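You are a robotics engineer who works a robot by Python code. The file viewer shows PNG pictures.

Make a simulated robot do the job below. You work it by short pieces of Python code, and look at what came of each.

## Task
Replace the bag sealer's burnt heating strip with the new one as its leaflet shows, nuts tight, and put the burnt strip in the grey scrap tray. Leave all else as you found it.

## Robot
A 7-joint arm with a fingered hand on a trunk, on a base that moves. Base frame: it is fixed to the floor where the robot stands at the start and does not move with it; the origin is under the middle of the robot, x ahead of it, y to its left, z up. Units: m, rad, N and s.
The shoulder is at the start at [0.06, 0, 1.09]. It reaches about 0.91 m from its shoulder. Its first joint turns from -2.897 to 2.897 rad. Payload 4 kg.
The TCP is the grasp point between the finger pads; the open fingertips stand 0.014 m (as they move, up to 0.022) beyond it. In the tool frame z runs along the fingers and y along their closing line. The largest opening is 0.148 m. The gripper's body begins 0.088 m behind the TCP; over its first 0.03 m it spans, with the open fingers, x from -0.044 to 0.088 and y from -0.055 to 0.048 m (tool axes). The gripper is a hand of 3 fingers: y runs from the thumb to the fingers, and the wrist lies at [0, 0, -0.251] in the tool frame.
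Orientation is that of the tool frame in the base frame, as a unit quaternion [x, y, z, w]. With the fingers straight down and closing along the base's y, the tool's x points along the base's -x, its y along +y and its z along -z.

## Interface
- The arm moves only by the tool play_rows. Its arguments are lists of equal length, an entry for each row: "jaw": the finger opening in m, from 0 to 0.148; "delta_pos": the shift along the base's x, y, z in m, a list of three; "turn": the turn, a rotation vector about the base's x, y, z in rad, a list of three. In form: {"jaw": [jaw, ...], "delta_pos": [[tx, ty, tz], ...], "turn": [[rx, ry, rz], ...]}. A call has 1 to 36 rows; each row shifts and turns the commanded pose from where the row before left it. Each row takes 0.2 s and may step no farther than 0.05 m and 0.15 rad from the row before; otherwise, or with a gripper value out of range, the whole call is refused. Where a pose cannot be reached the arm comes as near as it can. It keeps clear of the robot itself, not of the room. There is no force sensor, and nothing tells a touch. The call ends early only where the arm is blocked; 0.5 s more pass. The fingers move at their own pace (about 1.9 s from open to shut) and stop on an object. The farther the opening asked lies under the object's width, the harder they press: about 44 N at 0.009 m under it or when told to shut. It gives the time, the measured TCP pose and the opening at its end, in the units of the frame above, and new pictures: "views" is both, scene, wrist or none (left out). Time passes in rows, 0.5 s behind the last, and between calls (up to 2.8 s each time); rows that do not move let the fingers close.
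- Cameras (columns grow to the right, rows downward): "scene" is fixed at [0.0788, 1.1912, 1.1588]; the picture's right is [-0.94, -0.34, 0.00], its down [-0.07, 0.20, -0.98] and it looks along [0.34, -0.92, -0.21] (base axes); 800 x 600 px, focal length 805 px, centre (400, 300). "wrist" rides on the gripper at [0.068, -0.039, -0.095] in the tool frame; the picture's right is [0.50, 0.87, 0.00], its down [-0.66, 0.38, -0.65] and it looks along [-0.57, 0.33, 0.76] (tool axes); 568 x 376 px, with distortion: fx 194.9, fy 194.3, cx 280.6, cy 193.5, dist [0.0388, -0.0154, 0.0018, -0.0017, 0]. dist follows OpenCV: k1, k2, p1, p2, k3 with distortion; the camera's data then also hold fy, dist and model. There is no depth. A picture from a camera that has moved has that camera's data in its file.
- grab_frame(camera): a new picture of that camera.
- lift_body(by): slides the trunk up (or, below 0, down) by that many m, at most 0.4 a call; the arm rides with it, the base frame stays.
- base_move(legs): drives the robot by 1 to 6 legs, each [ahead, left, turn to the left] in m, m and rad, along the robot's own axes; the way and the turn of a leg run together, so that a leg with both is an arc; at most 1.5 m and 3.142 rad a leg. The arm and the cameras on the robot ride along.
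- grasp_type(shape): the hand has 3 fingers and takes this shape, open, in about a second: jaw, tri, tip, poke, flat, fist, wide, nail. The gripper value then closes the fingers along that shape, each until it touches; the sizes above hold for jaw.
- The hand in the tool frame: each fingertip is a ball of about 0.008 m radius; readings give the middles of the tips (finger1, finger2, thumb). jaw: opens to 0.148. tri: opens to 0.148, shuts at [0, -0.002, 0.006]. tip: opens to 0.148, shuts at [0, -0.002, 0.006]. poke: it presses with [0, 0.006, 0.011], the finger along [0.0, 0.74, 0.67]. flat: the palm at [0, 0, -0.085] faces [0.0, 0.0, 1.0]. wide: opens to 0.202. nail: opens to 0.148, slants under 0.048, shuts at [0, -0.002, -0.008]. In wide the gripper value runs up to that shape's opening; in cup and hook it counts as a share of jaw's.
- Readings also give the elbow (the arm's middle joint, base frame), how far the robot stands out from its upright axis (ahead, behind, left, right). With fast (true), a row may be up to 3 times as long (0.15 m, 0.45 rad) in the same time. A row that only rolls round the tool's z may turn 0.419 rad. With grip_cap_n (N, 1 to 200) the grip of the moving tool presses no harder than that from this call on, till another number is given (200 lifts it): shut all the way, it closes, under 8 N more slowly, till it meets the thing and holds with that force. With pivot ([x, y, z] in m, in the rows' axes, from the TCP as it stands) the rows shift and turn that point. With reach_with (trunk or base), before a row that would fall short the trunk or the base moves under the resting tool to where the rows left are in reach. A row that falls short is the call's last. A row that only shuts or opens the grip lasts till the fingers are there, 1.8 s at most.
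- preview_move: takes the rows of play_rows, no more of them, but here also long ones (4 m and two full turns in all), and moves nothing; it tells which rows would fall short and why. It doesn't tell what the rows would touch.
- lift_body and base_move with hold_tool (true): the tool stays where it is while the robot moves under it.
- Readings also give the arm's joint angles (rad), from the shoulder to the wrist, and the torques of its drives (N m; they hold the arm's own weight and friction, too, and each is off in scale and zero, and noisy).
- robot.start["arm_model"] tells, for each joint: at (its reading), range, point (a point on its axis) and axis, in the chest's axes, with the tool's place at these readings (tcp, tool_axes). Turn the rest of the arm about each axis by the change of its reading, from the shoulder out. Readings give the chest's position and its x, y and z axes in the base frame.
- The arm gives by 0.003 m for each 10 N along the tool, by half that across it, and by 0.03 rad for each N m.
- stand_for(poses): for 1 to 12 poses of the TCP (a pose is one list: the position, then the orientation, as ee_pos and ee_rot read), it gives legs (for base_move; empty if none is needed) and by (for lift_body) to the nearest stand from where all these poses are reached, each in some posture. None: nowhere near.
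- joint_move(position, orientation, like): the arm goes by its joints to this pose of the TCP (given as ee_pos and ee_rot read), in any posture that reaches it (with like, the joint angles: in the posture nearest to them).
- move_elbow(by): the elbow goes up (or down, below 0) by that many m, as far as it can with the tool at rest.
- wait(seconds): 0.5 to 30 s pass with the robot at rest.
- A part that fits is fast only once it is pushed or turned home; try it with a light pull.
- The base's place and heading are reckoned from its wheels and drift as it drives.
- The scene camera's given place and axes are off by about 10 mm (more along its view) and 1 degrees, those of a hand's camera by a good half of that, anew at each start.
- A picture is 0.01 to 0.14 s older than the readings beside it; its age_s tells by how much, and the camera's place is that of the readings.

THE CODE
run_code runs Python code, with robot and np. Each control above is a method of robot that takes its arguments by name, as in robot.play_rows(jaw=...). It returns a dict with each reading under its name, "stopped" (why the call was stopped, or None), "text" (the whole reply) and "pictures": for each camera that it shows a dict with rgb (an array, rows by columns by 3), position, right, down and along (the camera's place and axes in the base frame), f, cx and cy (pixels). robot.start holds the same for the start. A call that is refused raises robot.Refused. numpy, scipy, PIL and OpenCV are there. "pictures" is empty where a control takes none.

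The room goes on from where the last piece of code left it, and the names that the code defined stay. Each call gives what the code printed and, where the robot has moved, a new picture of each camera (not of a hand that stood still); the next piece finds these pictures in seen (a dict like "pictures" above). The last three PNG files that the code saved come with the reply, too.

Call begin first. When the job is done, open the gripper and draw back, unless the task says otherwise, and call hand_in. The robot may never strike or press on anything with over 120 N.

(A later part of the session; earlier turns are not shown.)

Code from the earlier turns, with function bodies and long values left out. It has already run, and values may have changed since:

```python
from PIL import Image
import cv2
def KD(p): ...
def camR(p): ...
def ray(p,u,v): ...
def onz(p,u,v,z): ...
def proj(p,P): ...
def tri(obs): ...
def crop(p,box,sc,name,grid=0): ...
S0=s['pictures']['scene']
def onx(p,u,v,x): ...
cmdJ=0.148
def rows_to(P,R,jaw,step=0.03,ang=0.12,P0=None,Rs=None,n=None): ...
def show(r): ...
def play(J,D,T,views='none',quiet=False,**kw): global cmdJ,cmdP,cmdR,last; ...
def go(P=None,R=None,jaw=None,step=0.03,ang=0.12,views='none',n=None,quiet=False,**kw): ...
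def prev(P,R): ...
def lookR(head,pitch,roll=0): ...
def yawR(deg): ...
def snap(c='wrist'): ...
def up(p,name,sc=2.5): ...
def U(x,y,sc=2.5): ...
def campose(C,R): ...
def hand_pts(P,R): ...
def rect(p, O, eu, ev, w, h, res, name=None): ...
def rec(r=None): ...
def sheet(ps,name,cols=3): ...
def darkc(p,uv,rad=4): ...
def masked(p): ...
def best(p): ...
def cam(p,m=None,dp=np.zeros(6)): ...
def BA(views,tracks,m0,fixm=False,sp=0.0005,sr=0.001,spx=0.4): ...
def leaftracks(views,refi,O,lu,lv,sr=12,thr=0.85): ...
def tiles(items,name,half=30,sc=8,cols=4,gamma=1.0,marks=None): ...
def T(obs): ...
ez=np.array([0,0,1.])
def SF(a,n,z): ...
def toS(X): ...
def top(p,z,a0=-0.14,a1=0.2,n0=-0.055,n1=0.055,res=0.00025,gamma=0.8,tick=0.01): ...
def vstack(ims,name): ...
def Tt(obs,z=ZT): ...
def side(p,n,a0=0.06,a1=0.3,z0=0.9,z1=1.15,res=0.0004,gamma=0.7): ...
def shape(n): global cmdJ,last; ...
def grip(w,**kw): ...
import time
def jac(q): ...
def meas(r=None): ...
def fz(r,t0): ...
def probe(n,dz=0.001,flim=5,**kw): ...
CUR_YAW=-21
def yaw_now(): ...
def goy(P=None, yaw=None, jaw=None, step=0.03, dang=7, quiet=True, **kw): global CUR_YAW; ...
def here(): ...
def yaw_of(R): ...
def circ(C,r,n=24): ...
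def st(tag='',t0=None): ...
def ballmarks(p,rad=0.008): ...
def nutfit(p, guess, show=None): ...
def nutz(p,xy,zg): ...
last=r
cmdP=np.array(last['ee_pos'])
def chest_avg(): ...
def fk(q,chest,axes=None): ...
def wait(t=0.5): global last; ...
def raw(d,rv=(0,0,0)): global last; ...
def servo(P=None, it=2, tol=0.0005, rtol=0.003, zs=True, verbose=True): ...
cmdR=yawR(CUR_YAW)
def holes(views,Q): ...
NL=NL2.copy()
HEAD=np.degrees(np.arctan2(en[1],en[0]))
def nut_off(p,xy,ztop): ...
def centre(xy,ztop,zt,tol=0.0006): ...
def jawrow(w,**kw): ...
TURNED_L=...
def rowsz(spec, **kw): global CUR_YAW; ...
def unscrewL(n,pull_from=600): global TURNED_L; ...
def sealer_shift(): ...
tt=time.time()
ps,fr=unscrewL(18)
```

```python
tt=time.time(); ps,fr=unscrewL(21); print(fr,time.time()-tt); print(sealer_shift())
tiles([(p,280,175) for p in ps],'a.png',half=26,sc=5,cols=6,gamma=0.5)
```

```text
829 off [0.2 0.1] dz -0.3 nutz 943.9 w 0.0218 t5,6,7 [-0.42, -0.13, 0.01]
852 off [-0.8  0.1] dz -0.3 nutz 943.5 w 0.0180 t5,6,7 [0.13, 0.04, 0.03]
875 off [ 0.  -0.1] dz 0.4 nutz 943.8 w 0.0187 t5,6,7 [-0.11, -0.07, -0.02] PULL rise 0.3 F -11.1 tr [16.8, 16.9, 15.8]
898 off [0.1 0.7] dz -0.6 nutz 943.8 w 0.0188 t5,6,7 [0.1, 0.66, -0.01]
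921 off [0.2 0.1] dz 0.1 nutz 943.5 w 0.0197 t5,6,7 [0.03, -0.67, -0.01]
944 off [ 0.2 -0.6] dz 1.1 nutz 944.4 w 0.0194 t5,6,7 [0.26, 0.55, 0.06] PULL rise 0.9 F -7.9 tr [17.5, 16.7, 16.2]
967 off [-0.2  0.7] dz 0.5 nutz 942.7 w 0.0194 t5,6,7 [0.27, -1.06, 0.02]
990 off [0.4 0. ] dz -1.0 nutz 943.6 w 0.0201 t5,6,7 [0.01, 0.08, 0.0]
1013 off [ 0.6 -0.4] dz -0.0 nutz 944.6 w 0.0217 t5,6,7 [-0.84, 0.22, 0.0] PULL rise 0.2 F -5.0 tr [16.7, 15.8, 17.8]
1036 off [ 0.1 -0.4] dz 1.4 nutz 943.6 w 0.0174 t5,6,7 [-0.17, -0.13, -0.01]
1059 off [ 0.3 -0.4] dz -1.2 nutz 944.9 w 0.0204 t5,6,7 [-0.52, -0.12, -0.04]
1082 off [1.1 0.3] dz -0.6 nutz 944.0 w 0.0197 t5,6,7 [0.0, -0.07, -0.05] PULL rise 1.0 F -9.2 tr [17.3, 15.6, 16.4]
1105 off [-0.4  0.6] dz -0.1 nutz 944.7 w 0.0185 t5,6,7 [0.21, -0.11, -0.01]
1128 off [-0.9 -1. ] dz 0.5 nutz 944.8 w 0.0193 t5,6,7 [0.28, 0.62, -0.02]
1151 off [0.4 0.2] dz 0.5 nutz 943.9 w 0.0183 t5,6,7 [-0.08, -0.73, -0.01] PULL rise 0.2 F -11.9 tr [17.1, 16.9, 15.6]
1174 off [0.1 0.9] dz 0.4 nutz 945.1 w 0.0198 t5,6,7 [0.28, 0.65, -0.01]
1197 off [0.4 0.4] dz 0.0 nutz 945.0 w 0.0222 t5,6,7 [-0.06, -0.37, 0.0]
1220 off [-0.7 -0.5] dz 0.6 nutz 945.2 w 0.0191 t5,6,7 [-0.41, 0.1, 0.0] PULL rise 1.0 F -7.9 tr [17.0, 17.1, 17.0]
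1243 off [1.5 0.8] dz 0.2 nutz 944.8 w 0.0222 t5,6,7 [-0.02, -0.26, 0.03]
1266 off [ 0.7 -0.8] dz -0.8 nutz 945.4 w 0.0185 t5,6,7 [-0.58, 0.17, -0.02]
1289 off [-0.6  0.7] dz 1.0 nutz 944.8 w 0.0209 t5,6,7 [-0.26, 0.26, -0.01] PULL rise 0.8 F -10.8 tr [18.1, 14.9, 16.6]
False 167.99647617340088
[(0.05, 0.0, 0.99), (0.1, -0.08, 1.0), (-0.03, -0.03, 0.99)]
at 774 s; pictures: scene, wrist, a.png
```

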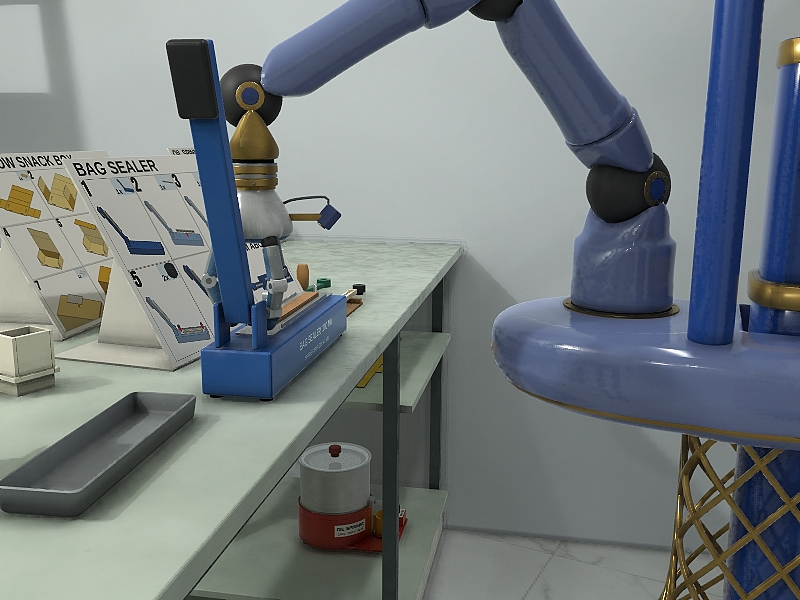

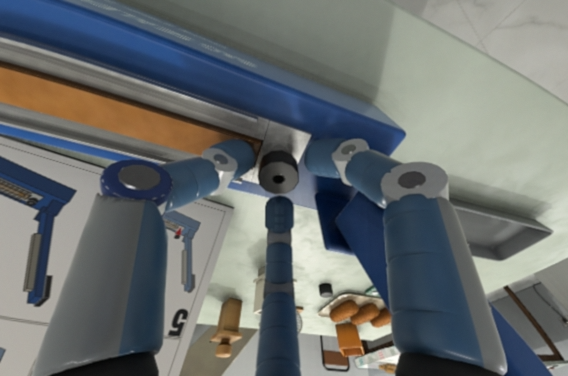

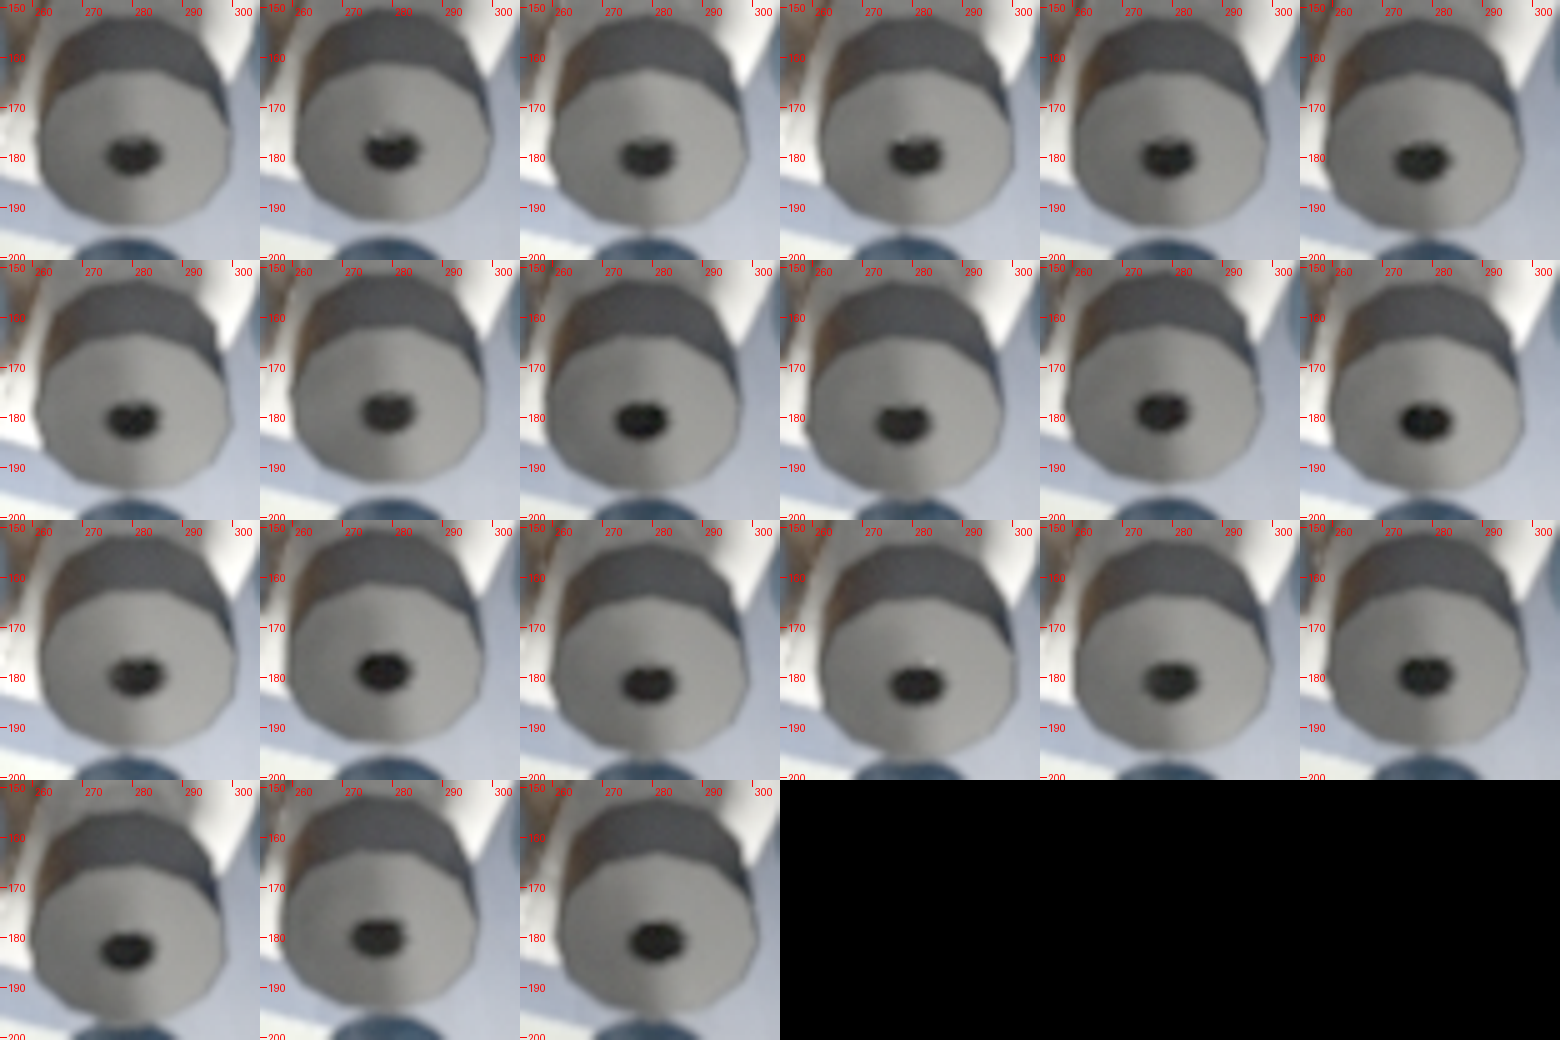

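```python
tt=time.time(); ps,fr=unscrewL(15); print(fr,time.time()-tt); print(sealer_shift())
ps.append(here()); tiles([(p,280,175) for p in ps],'a.png',half=26,sc=5,cols=6,gamma=0.5)
```

```text
1312 off [-0.9 -0.9] dz 0.1 nutz 945.4 w 0.0189 t5,6,7 [0.31, 0.52, -0.01]
1335 off [1.1 0.9] dz 0.5 nutz 943.8 w 0.0207 t5,6,7 [-0.01, -0.24, -0.04]
1358 off [ 0.  -0.6] dz -0.0 nutz 945.6 w 0.0200 t5,6,7 [-0.59, -0.15, -0.03] PULL rise 1.0 F -10.8 tr [16.8, 16.4, 16.8]
1381 off [-1.  0.] dz -0.3 nutz 944.6 w 0.0203 t5,6,7 [0.04, 0.06, 0.02]
1404 off [ 0.5 -0.2] dz 0.4 nutz 945.1 w 0.0189 t5,6,7 [-0.39, -0.14, 0.02]
1427 off [0.  0.4] dz 0.4 nutz 944.6 w 0.0207 t5,6,7 [-0.12, 0.49, 0.01] PULL rise 1.4 F -14.4 tr [17.5, 15.1, 16.8]
1450 off [0.2 0.4] dz -0.6 nutz 945.1 w 0.0207 t5,6,7 [-0.37, 0.16, 0.02]
1473 off [ 1.4 -0.2] dz 1.0 nutz 946.0 w 0.0200 t5,6,7 [-0.07, -0.23, 0.04]
1496 off [-1.   0.4] dz -1.2 nutz 945.5 w 0.0196 t5,6,7 [-0.05, 0.18, 0.05] PULL rise 3.7 F -0.2 tr [19.1, 15.3, 17.5]
True 61.24354887008667
[(0.04, -0.01, 0.99), (0.1, -0.07, 1.0), (-0.03, -0.03, 0.98)]
at 828 s; pictures: scene, wrist, a.png
```

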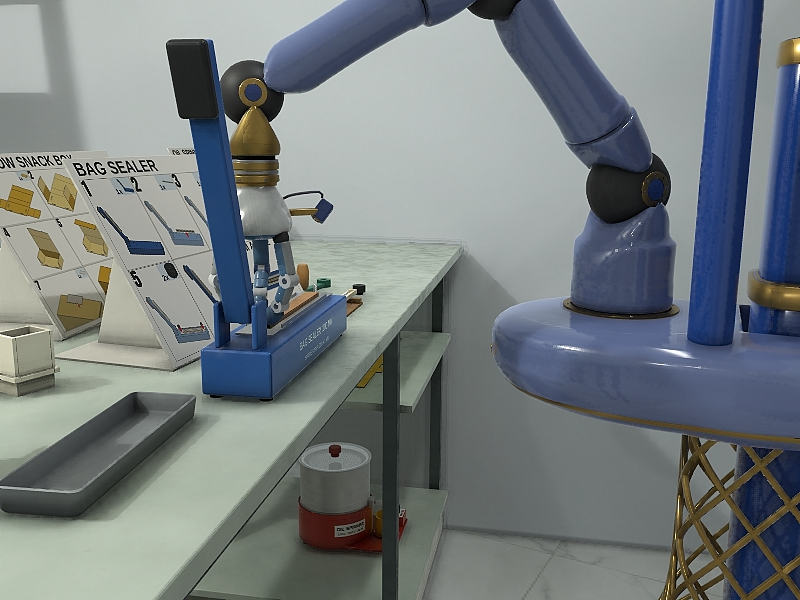

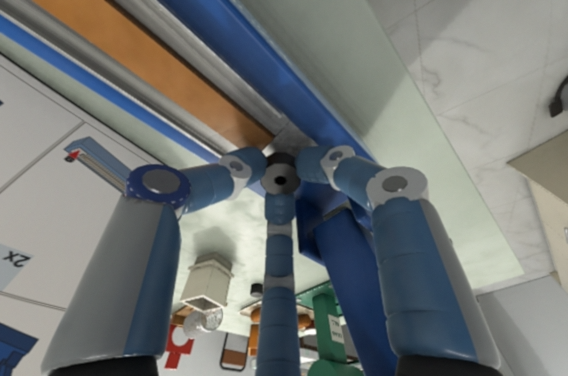

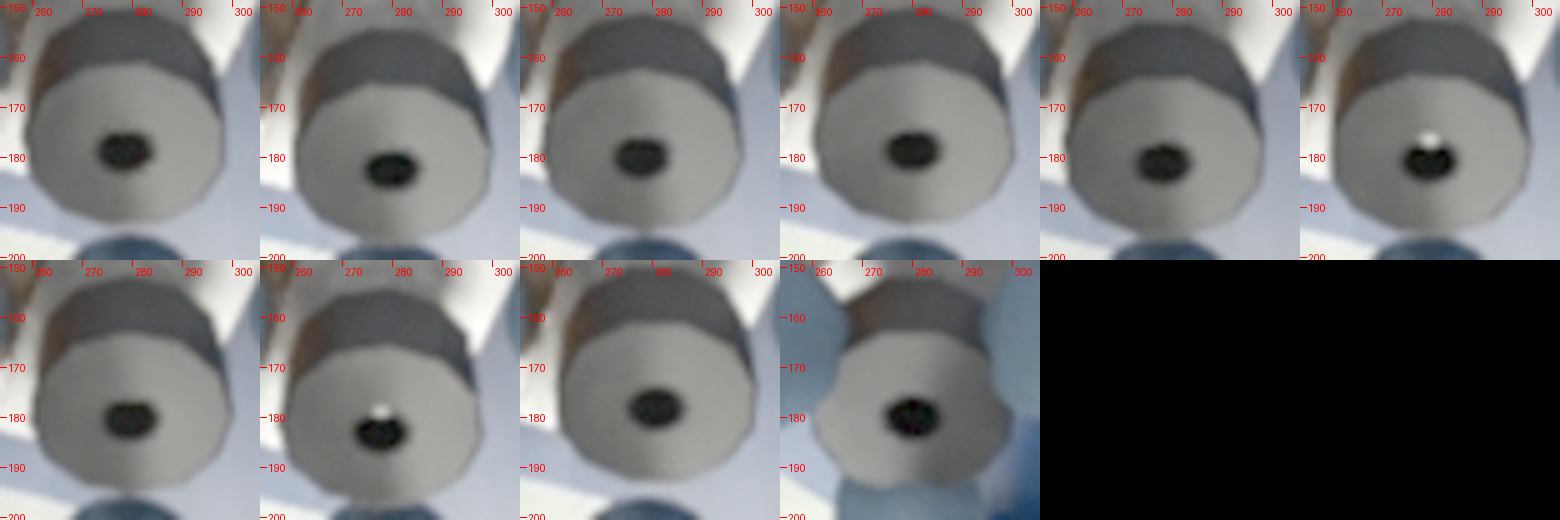

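```python
t0=np.array(last['joint torques'])
for i in range(7):
    goy(cmdP+ez*0.004,step=0.002); print(round(fz(last,t0),1),end=' ')
    assert fz(last,t0)>-10
goy(yaw=HEAD); p=here(); tiles([(p,280,160)],'a.png',half=50,sc=6,cols=1,gamma=0.6)
goy(SF(0.03,0,1.0),step=0.015)
PK2=SF(-0.525,0.012,0)
goy(SF(-0.2,-0.02,1.0),-21); goy([PK2[0],PK2[1],0.95],-21); p=servo(it=1); up(p,'b.png',1.6)
goy([PK2[0],PK2[1],0.885],step=0.015); servo(it=1)
probe(12,flim=2.5)
```

```text
-1.1 0.4 -0.3 -0.3 -0.5 -0.5 -0.3 servo res mm [-0.4 -0.4 -0.4] rot [0.0011 0.0045 0.0058]
servo res mm [-0.6 -0.5 -1.3] rot [ 0.001   0.0037 -0.0032]
cmdz 884.0 z 882.3 d -1.7 Fz -0.0 [-0.32, -21.74, -2.29, -5.09, -0.06, 0.05, 0.0] tipz [4.6, 5.6, 6.3]
cmdz 883.0 z 881.3 d -1.7 Fz 0.1 [-0.35, -21.71, -2.31, -5.04, 0.0, 0.05, 0.02] tipz [4.6, 5.6, 6.3]
cmdz 882.0 z 879.7 d -2.3 Fz -0.4 [0.11, -21.92, -2.46, -5.19, -0.06, 0.02, -0.02] tipz [4.6, 5.6, 5.3]
cmdz 881.0 z 879.6 d -1.4 Fz -0.1 [-0.27, -21.45, -2.27, -5.22, -0.02, 0.07, 0.03] tipz [4.6, 5.6, 6.3]
cmdz 880.0 z 879.3 d -0.7 Fz 2.6 [-0.34, -20.26, -2.0, -4.35, 0.01, 0.01, 0.01] tipz [4.6, 5.6, 6.3]
at 850 s; pictures: scene, wrist, a.png, b.png
```

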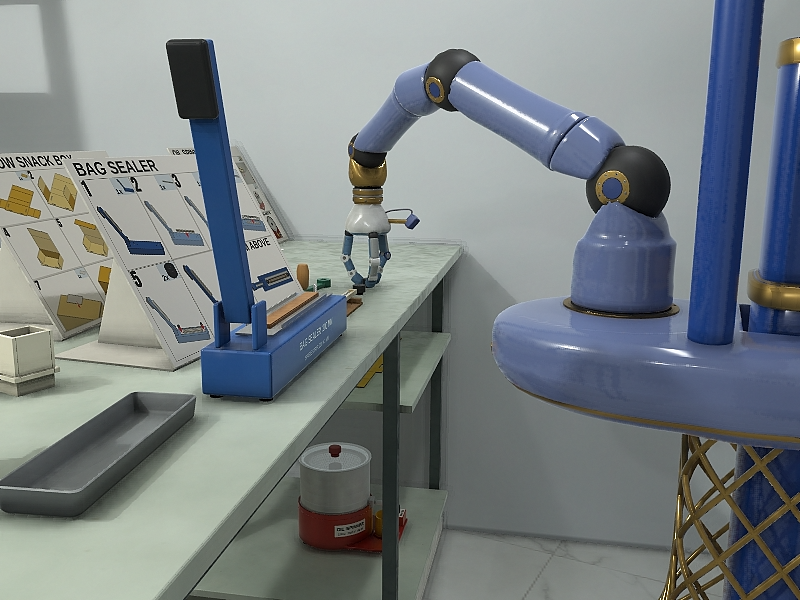

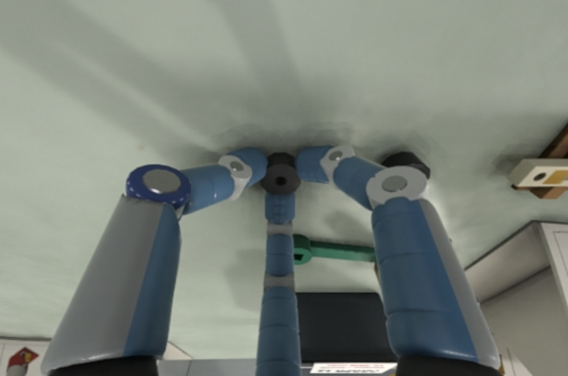

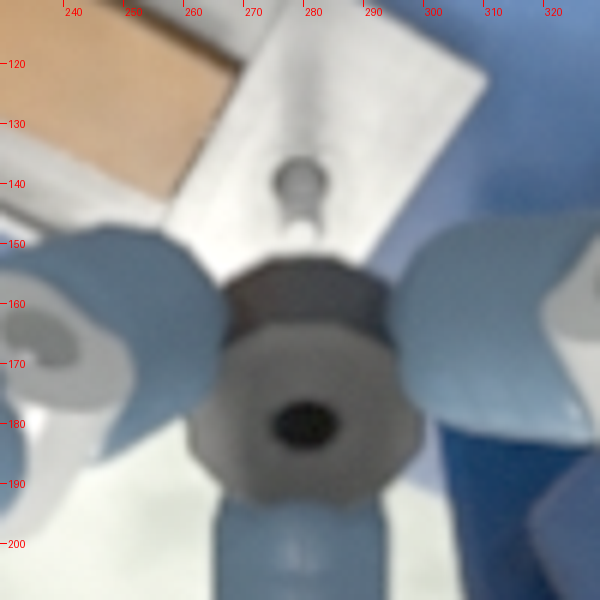

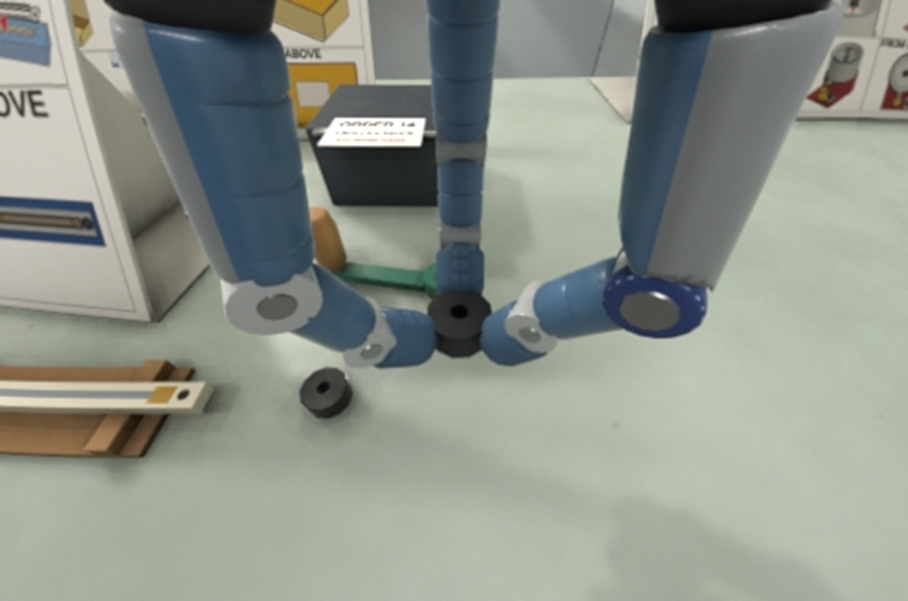

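```python
goy(cmdP+ez*0.0005); grip(0.038); p1=here(); goy(cmdP+ez*0.04,step=0.008); p2=here()
PK2m=np.mean([onz(cam(p),*nutfit(p,[PK2[0],PK2[1],0.877]),0.877) for p in (p1,p2)],0); print(PK2m,PK2)
goy(SF(-0.35,-0.03,1.0)); grip(0.148)
goy(SF(-0.1,-0.1,1.02))
# low view from the front
def view(C,head,pitch):
    R=lookR(head,pitch); P=campose(C,R); print(np.round(toS(hand_pts(P,R))*1e3)); return P,R
P,R=view(SF(-0.09,-0.2,1.02),HEAD,10)
prev(P,R)
```

```text
grip 0.038 -> 0.0377 [[0.0241, 0.0131, 0.0061], [-0.0228, 0.0141, 0.0071], [-0.0007, -0.0277, 0.0059]]
[ 0.6999 -0.2669  0.877 ] [ 0.6997 -0.2661  0.    ]
grip 0.148 -> 0.1479 [[0.0706, 0.0416, 0.006], [-0.0715, 0.041, 0.0065], [0.0002, -0.0818, 0.0058]]
[[  -7. -105.  960.]
 [ -86.    1. 1046.]
 [-167. -106.  959.]
 [ -92. -223. 1010.]]
would fall short: row 5 (row 5: joint 4 at its end (1 is at the shoulder); short by 0.005 m and 0.105 rad; the last pose is in reach with the trunk moved by -0.05 m; with reach_with the robot looks for a place from which the rows are in reach)
fingertips at the last pose, as now bent (base frame): [[0.492, 0.21, 0.967], [0.598, 0.157, 1.044], [0.517, 0.07, 0.966]]
at 861 s; pictures: scene, wrist
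```

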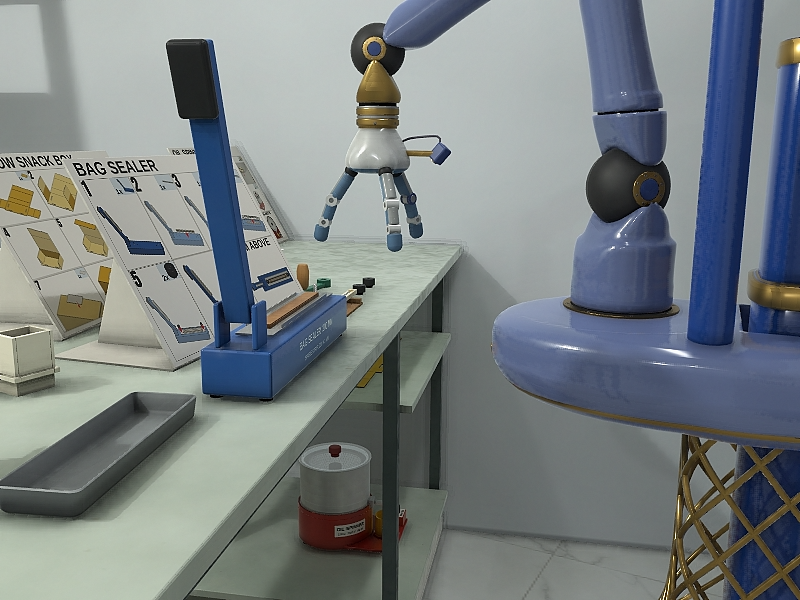

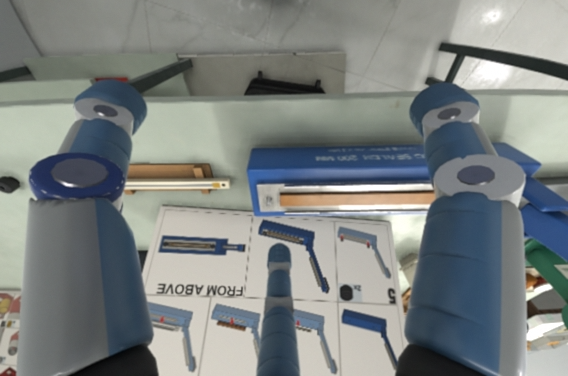

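```python
P,R=view(SF(-0.255,-0.012,1.0),HEAD+90,28)
goy(SF(-0.19,-0.02,1.02),70)
prev(P,R)
```

```text
[[-183.  -95.  913.]
 [ -56.  -16.  963.]
 [-185.   65.  913.]
 [-280.  -10.  998.]]
every row is in reach
fingertips at the last pose, as now bent (base frame): [[0.544, 0.052, 0.921], [0.594, 0.177, 0.965], [0.684, 0.076, 0.92]]
at 864 s; pictures: scene, wrist
```

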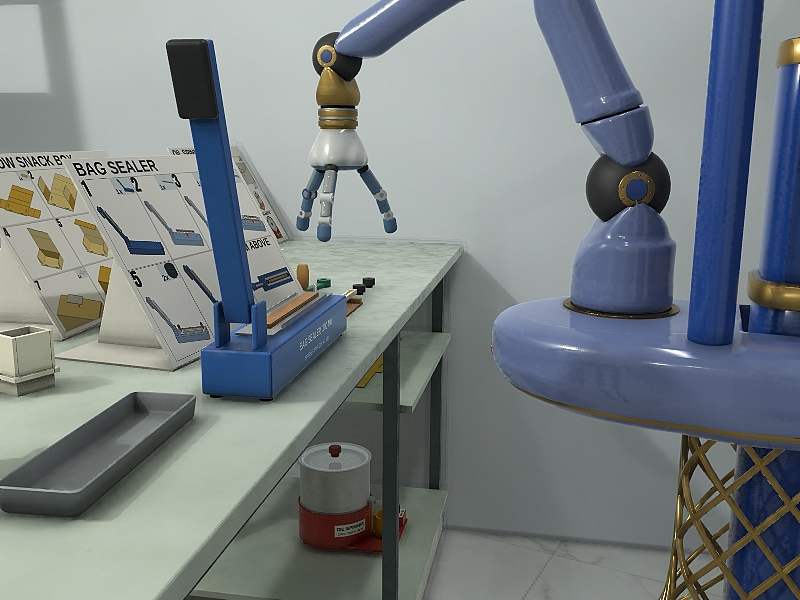

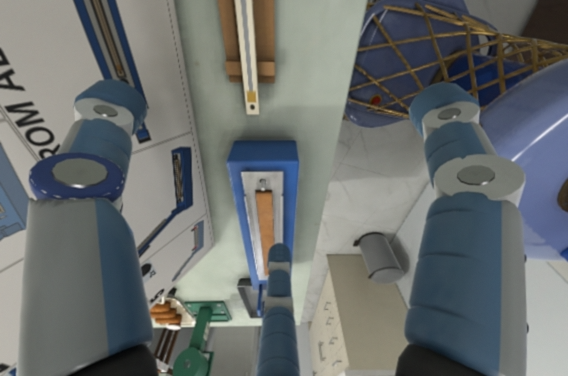

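```python
J,D,Tn=rows_to(P,R,cmdJ,0.05,0.15); tx=robot.preview_move(jaw=J,delta_pos=D,turn=Tn)['text']
if tx.startswith('every'):
    P0,R0_=cmdP.copy(),cmdR
    go(P,R,step=0.015); pe=here(); go(P0,R0_,step=0.02)
    im=Image.fromarray((255*(pe['rgb']/255.)**0.8).astype('u1')).rotate(180).crop((215,120,355,260)).resize((1120,1120),Image.LANCZOS); im.save('a.png')
sc=snap('scene'); crop(sc,(225,270,355,350),11,'b.png')
```

```text
t 866.0 pos [0.6064 0.1012 0.9428] err mm [-1.1  0.3  0.7] rerr [-0.004  0.002 -0.005] w 0.1479 stop None
   q [0.253, 0.476, 0.262, 1.876, 0.311, 0.899, -3.007] tau [0.15, -14.98, 1.02, -4.54, 0.28, 0.11, 0.0] elbow [0.3664, -0.0075, 1.3731]
t 867.8 pos [0.6094 0.0546 1.0172] err mm [ 1.3 -3.1 -2.8] rerr [ 0.002 -0.003 -0.006] w 0.1479 stop None
   q [0.108, 0.293, 0.194, 1.82, -0.065, 1.033, -2.672] tau [-0.27, -13.69, 0.35, -5.87, -0.1, 0.11, 0.03] elbow [0.3138, 0.0228, 1.4012]
at 868 s; pictures: scene, wrist, a.png, b.png
```

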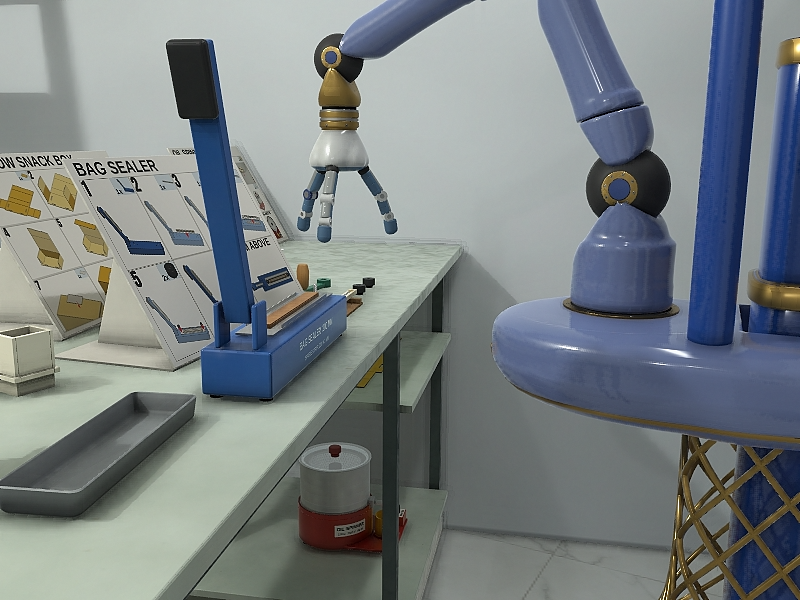

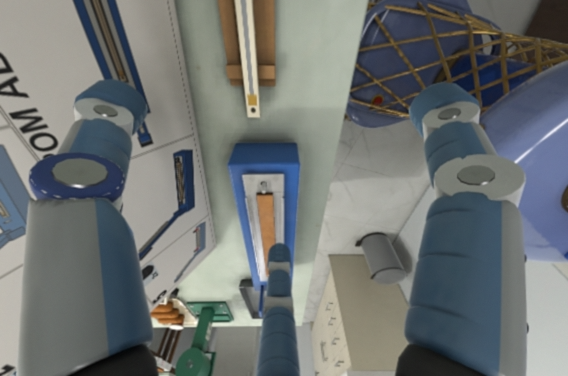

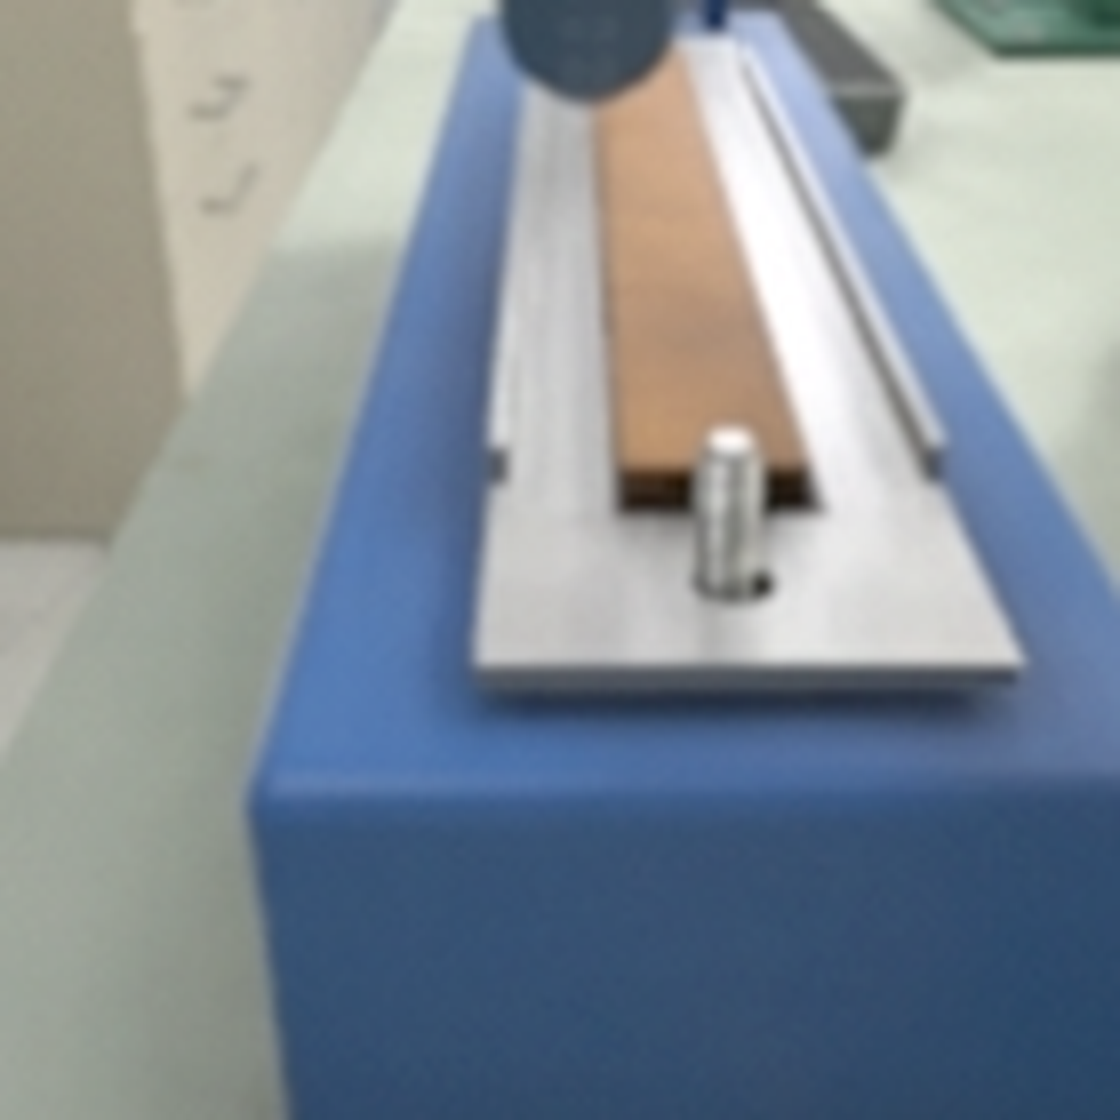

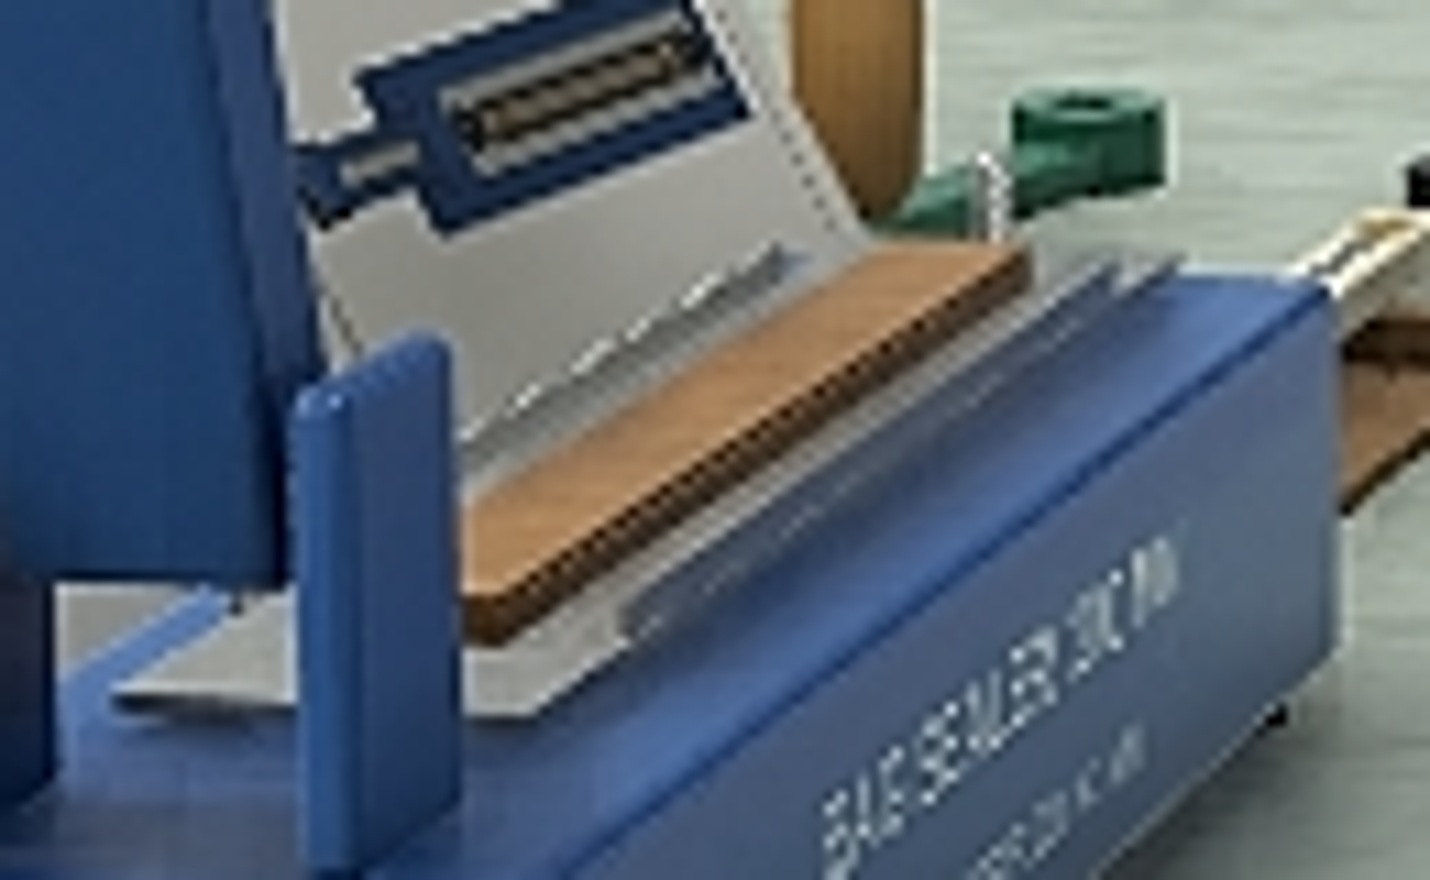

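```python
YB=HEAD-90
goy(SF(-0.1,0.0,1.02),0); goy(SF(0,0.0105,0.99),YB,jaw=0.082); wait(1)
goy(SF(0,0.0105,0.948),step=0.01); p=servo(); print(last['fingertips']); up(p,'a.png',2)
probe(16,flim=3)
```

```text
servo res mm [-0.9  0.1 -1. ] rot [ 0.0057  0.0005 -0.0014]
[[0.0414, 0.0239, 0.0064], [-0.0424, 0.0242, 0.0059], [-0.0005, -0.0488, 0.0056]]
cmdz 947.0 z 946.8 d -0.2 Fz -0.0 [-0.14, -15.62, -0.33, -5.4, 0.02, 0.13, 0.02] tipz [6.4, 5.9, 5.6]
cmdz 946.0 z 945.9 d -0.1 Fz -0.3 [-0.32, -15.46, -0.19, -5.55, 0.05, 0.0, 0.05] tipz [6.4, 5.9, 5.6]
cmdz 945.0 z 943.9 d -1.1 Fz 0.5 [-0.1, -15.75, -0.26, -5.18, 0.03, 0.02, 0.01] tipz [6.4, 5.9, 5.6]
cmdz 944.0 z 943.7 d -0.3 Fz -0.5 [-0.31, -15.62, -0.26, -5.57, 0.04, 0.03, 0.03] tipz [6.4, 5.9, 5.6]
cmdz 943.0 z 942.5 d -0.5 Fz 0.9 [0.1, -15.91, -0.19, -5.0, 0.05, 0.02, 0.0] tipz [6.4, 5.9, 5.6]
cmdz 942.0 z 941.7 d -0.3 Fz 0.4 [-0.56, -16.59, -0.26, -5.07, 0.03, 0.02, 0.04] tipz [6.4, 5.9, 5.6]
cmdz 941.0 z 941.7 d 0.7 Fz 0.4 [-0.2, -15.48, -0.22, -5.29, 0.04, 0.01, 0.04] tipz [6.4, 5.9, 5.6]
cmdz 940.0 z 939.6 d -0.4 Fz 1.1 [-0.24, -15.96, -0.14, -4.92, 0.03, 0.03, 0.01] tipz [6.4, 5.9, 5.6]
cmdz 939.0 z 939.6 d 0.6 Fz 0.5 [-0.5, -16.49, -0.35, -5.04, 0.01, 0.05, 0.03] tipz [6.4, 5.9, 5.6]
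cmdz 938.0 z 938.2 d 0.2 Fz 1.2 [-0.19, -15.77, -0.31, -4.92, 0.03, 0.02, 0.02] tipz [6.4, 5.9, 5.6]
cmdz 937.0 z 938.0 d 1.0 Fz 0.3 [-0.28, -15.65, -0.18, -5.28, 0.05, 0.02, 0.04] tipz [6.4, 5.9, 5.6]
cmdz 936.0 z 935.6 d -0.4 Fz 0.7 [-0.18, -16.0, -0.13, -5.08, 0.02, 0.05, 0.01] tipz [6.4, 5.9, 5.6]
cmdz 935.0 z 935.8 d 0.8 Fz 2.8 [-0.55, -15.27, -0.47, -4.46, 0.0, 0.06, 0.06] tipz [6.4, 5.9, 5.6]
cmdz 934.0 z 935.7 d 1.7 Fz 3.2 [-0.73, -14.05, -0.29, -4.55, 0.06, 0.05, 0.05] tipz [6.4, 5.9, 5.6]
at 885 s; pictures: scene, wrist, a.png
```

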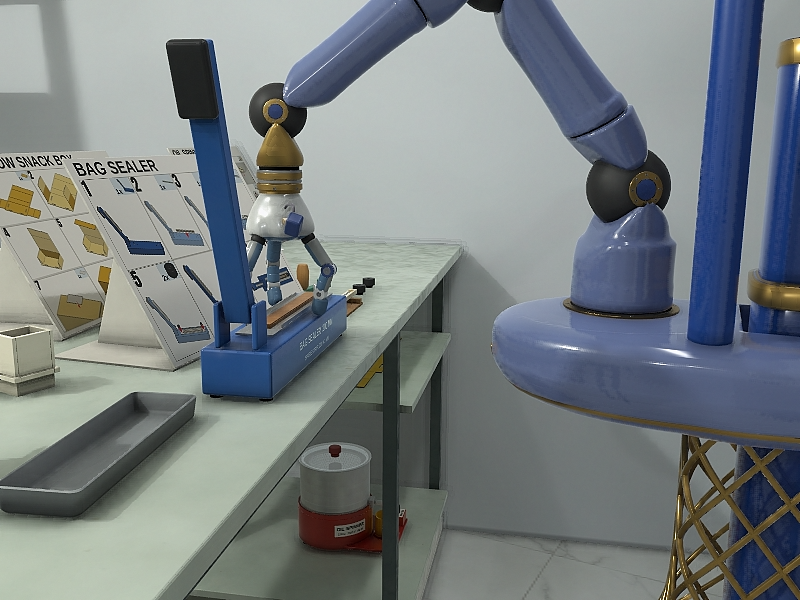

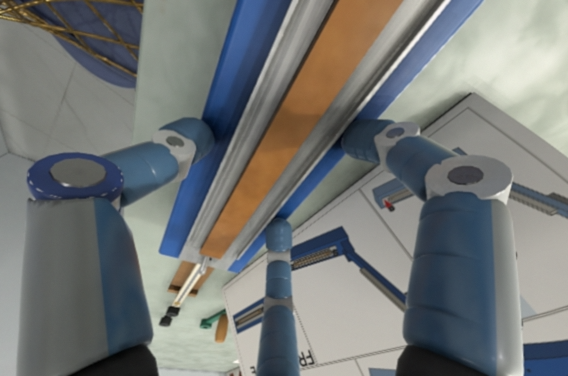

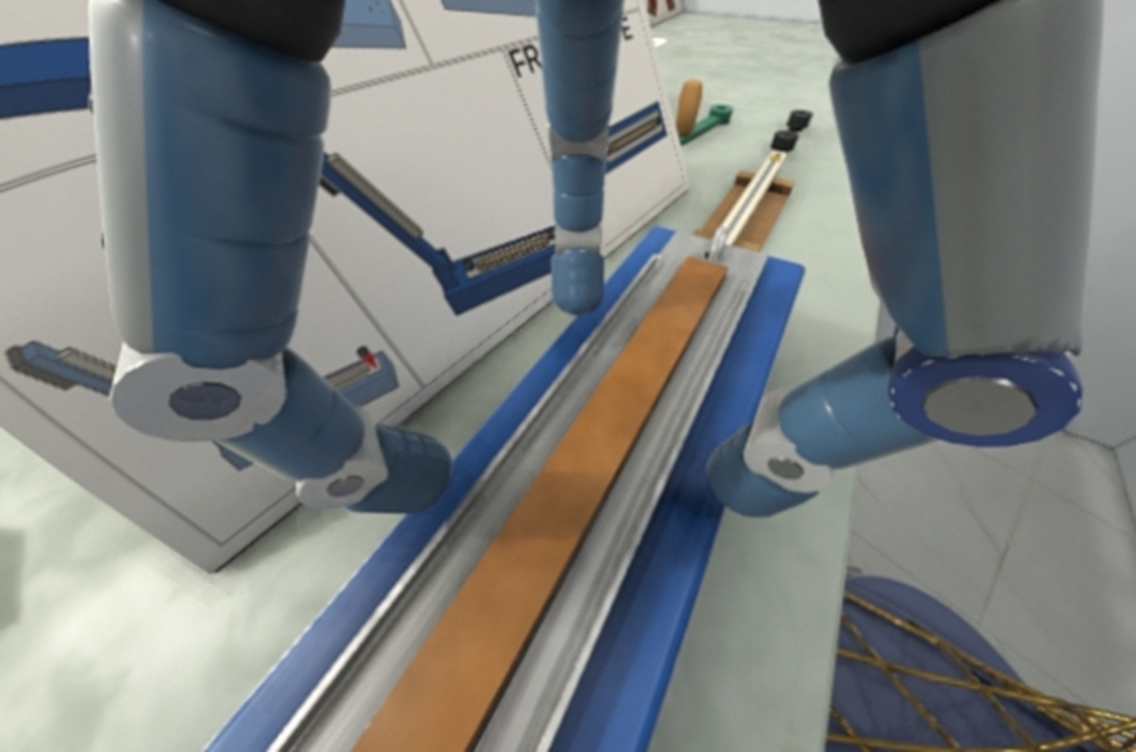

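```python
goy([cmdP[0],cmdP[1],0.9385]); pa=here(); t0=np.array(last['joint torques']); st('ready')
grip(0.04,grip_cap_n=8); wait(1); st('grip',t0); print(last['fingertips']); pb=here()
goy(cmdP+ez*0.005,step=0.0015); pc=here(); st('lift',t0)
sheet([pa,pb,pc],'a.png',2)
sc=snap('scene'); crop(sc,(225,270,355,350),9,'b.png')
```

```text
ready yaw -79.7/-79.8 S [  0.1   9.1 937.5] d [-1.4 -0.2 -1. ] w 0.0817 tau [-0.34, -15.65, -0.26, -5.29, 0.03, 0.08, 0.03]  tr [47.8, 48.8, 48.8] tz [6.4, 5.9, 5.6]
grip 0.04 -> 0.053 [[0.0239, 0.0163, 0.0035], [-0.0254, 0.0168, 0.0043], [-0.0003, -0.0334, 0.0058]]
grip yaw -79.7/-79.8 S [ -0.1  10.6 940.8] d [ 0.2 -0.1  2.3] w 0.053 tau [-0.5, -12.3, 0.01, -3.18, 0.1, 0.11, 0.03] Fz 7.5 tr [28.3, 29.8, 33.4] tz [3.8, 3.4, 5.8]
[[0.0227, 0.0169, 0.0038], [-0.0246, 0.0169, 0.0034], [-0.0003, -0.0334, 0.0058]]
lift yaw -79.7/-79.8 S [ -0.5  10.8 943.1] d [ 0.4 -0.4 -0.4] w 0.0519 tau [-0.08, -16.74, -0.33, -5.58, 0.03, 0.09, 0.01] Fz -1.4 tr [27.7, 28.0, 34.3] tz [2.6, 3.9, 5.4]
at 891 s; pictures: scene, wrist, a.png, b.png
```

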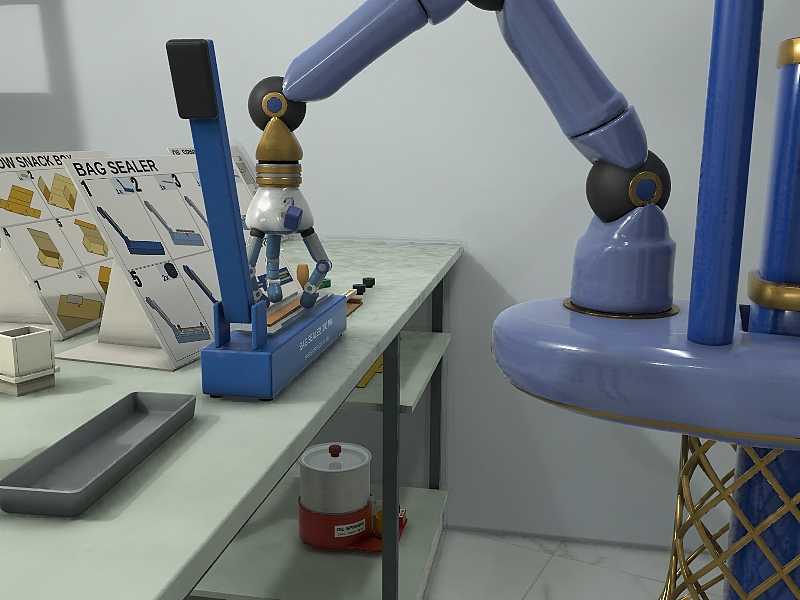

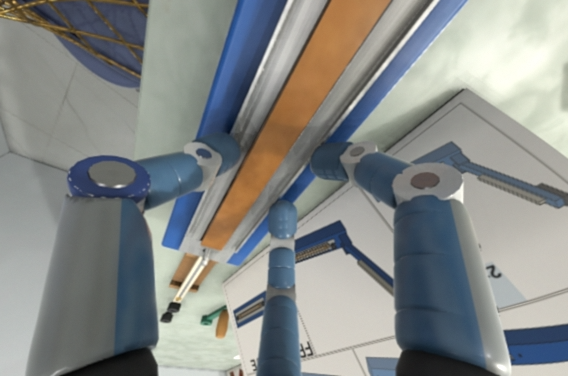

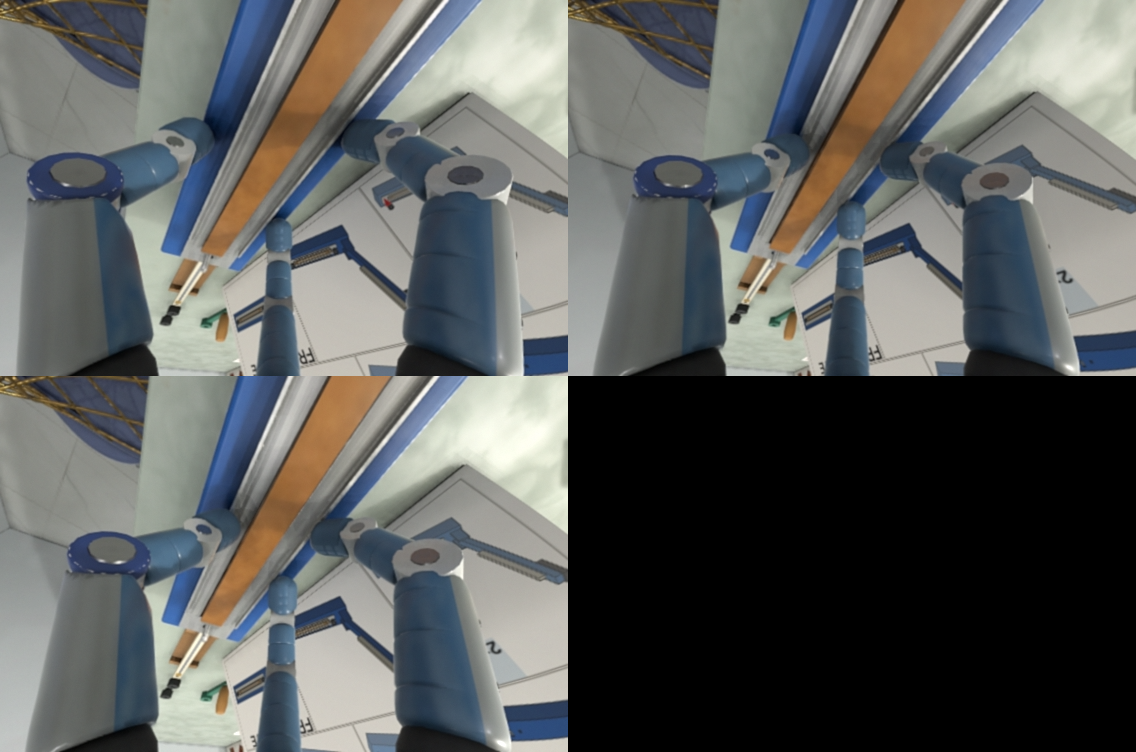

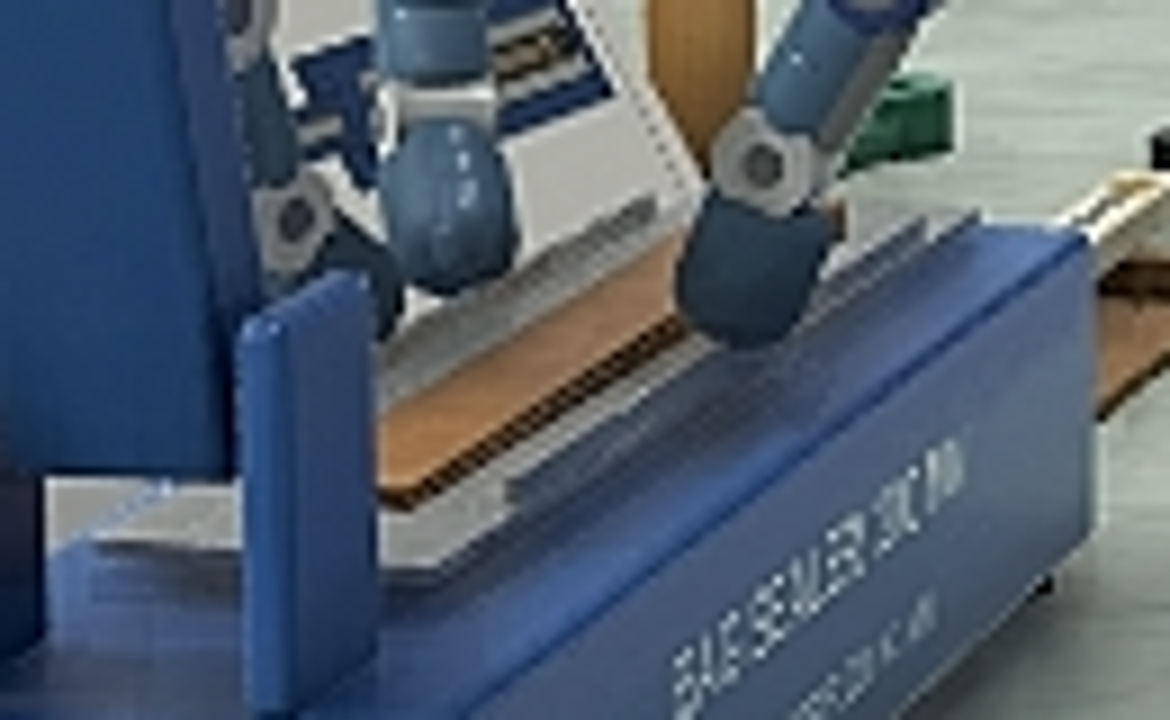

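```python
goy(cmdP-ez*0.004,step=0.0015); grip(0.082); 
p=servo(SF(0,0.0105,0.9375)); t0=np.array(last['joint torques'])
goy(cmdP-ez*0.0028,step=0.001); pa=here(); st('ready',t0)
grip(0.058,grip_cap_n=8); wait(0.5); st('grip',t0); print(last['fingertips']); pb=here()
sheet([pa,pb],'a.png',2)
sc=snap('scene'); crop(sc,(225,270,355,350),9,'b.png')
```

```text
grip 0.082 -> 0.0821 [[0.042, 0.0253, 0.0067], [-0.0417, 0.0253, 0.0065], [-0.0001, -0.0498, 0.0062]]
servo res mm [ 0.1  1.  -0.2] rot [ 0.0016 -0.0005  0.0045]
ready yaw -79.7/-79.4 S [ -0.3  10.6 935. ] d [ 0.2 -0.2  0.3] w 0.0821 tau [-0.24, -15.33, -0.37, -4.71, 0.07, 0.21, 0.03] Fz 2.0 tr [49.0, 48.8, 49.8] tz [6.7, 6.5, 6.2]
grip 0.058 -> 0.0612 [[0.0278, 0.0182, 0.005], [-0.0289, 0.0176, 0.0052], [0.0003, -0.0412, 0.0059]]
grip yaw -79.7/-79.4 S [ -0.1  11.  934.6] d [ 0.6 -0.  -0.1] w 0.0614 tau [-0.29, -15.89, -0.17, -4.76, 0.06, 0.23, -0.01] Fz 1.6 tr [33.2, 33.8, 41.2] tz [5.0, 5.2, 5.9]
[[0.0278, 0.0182, 0.005], [-0.0289, 0.0176, 0.0052], [0.0003, -0.0412, 0.0059]]
at 901 s; pictures: scene, wrist, a.png, b.png
```

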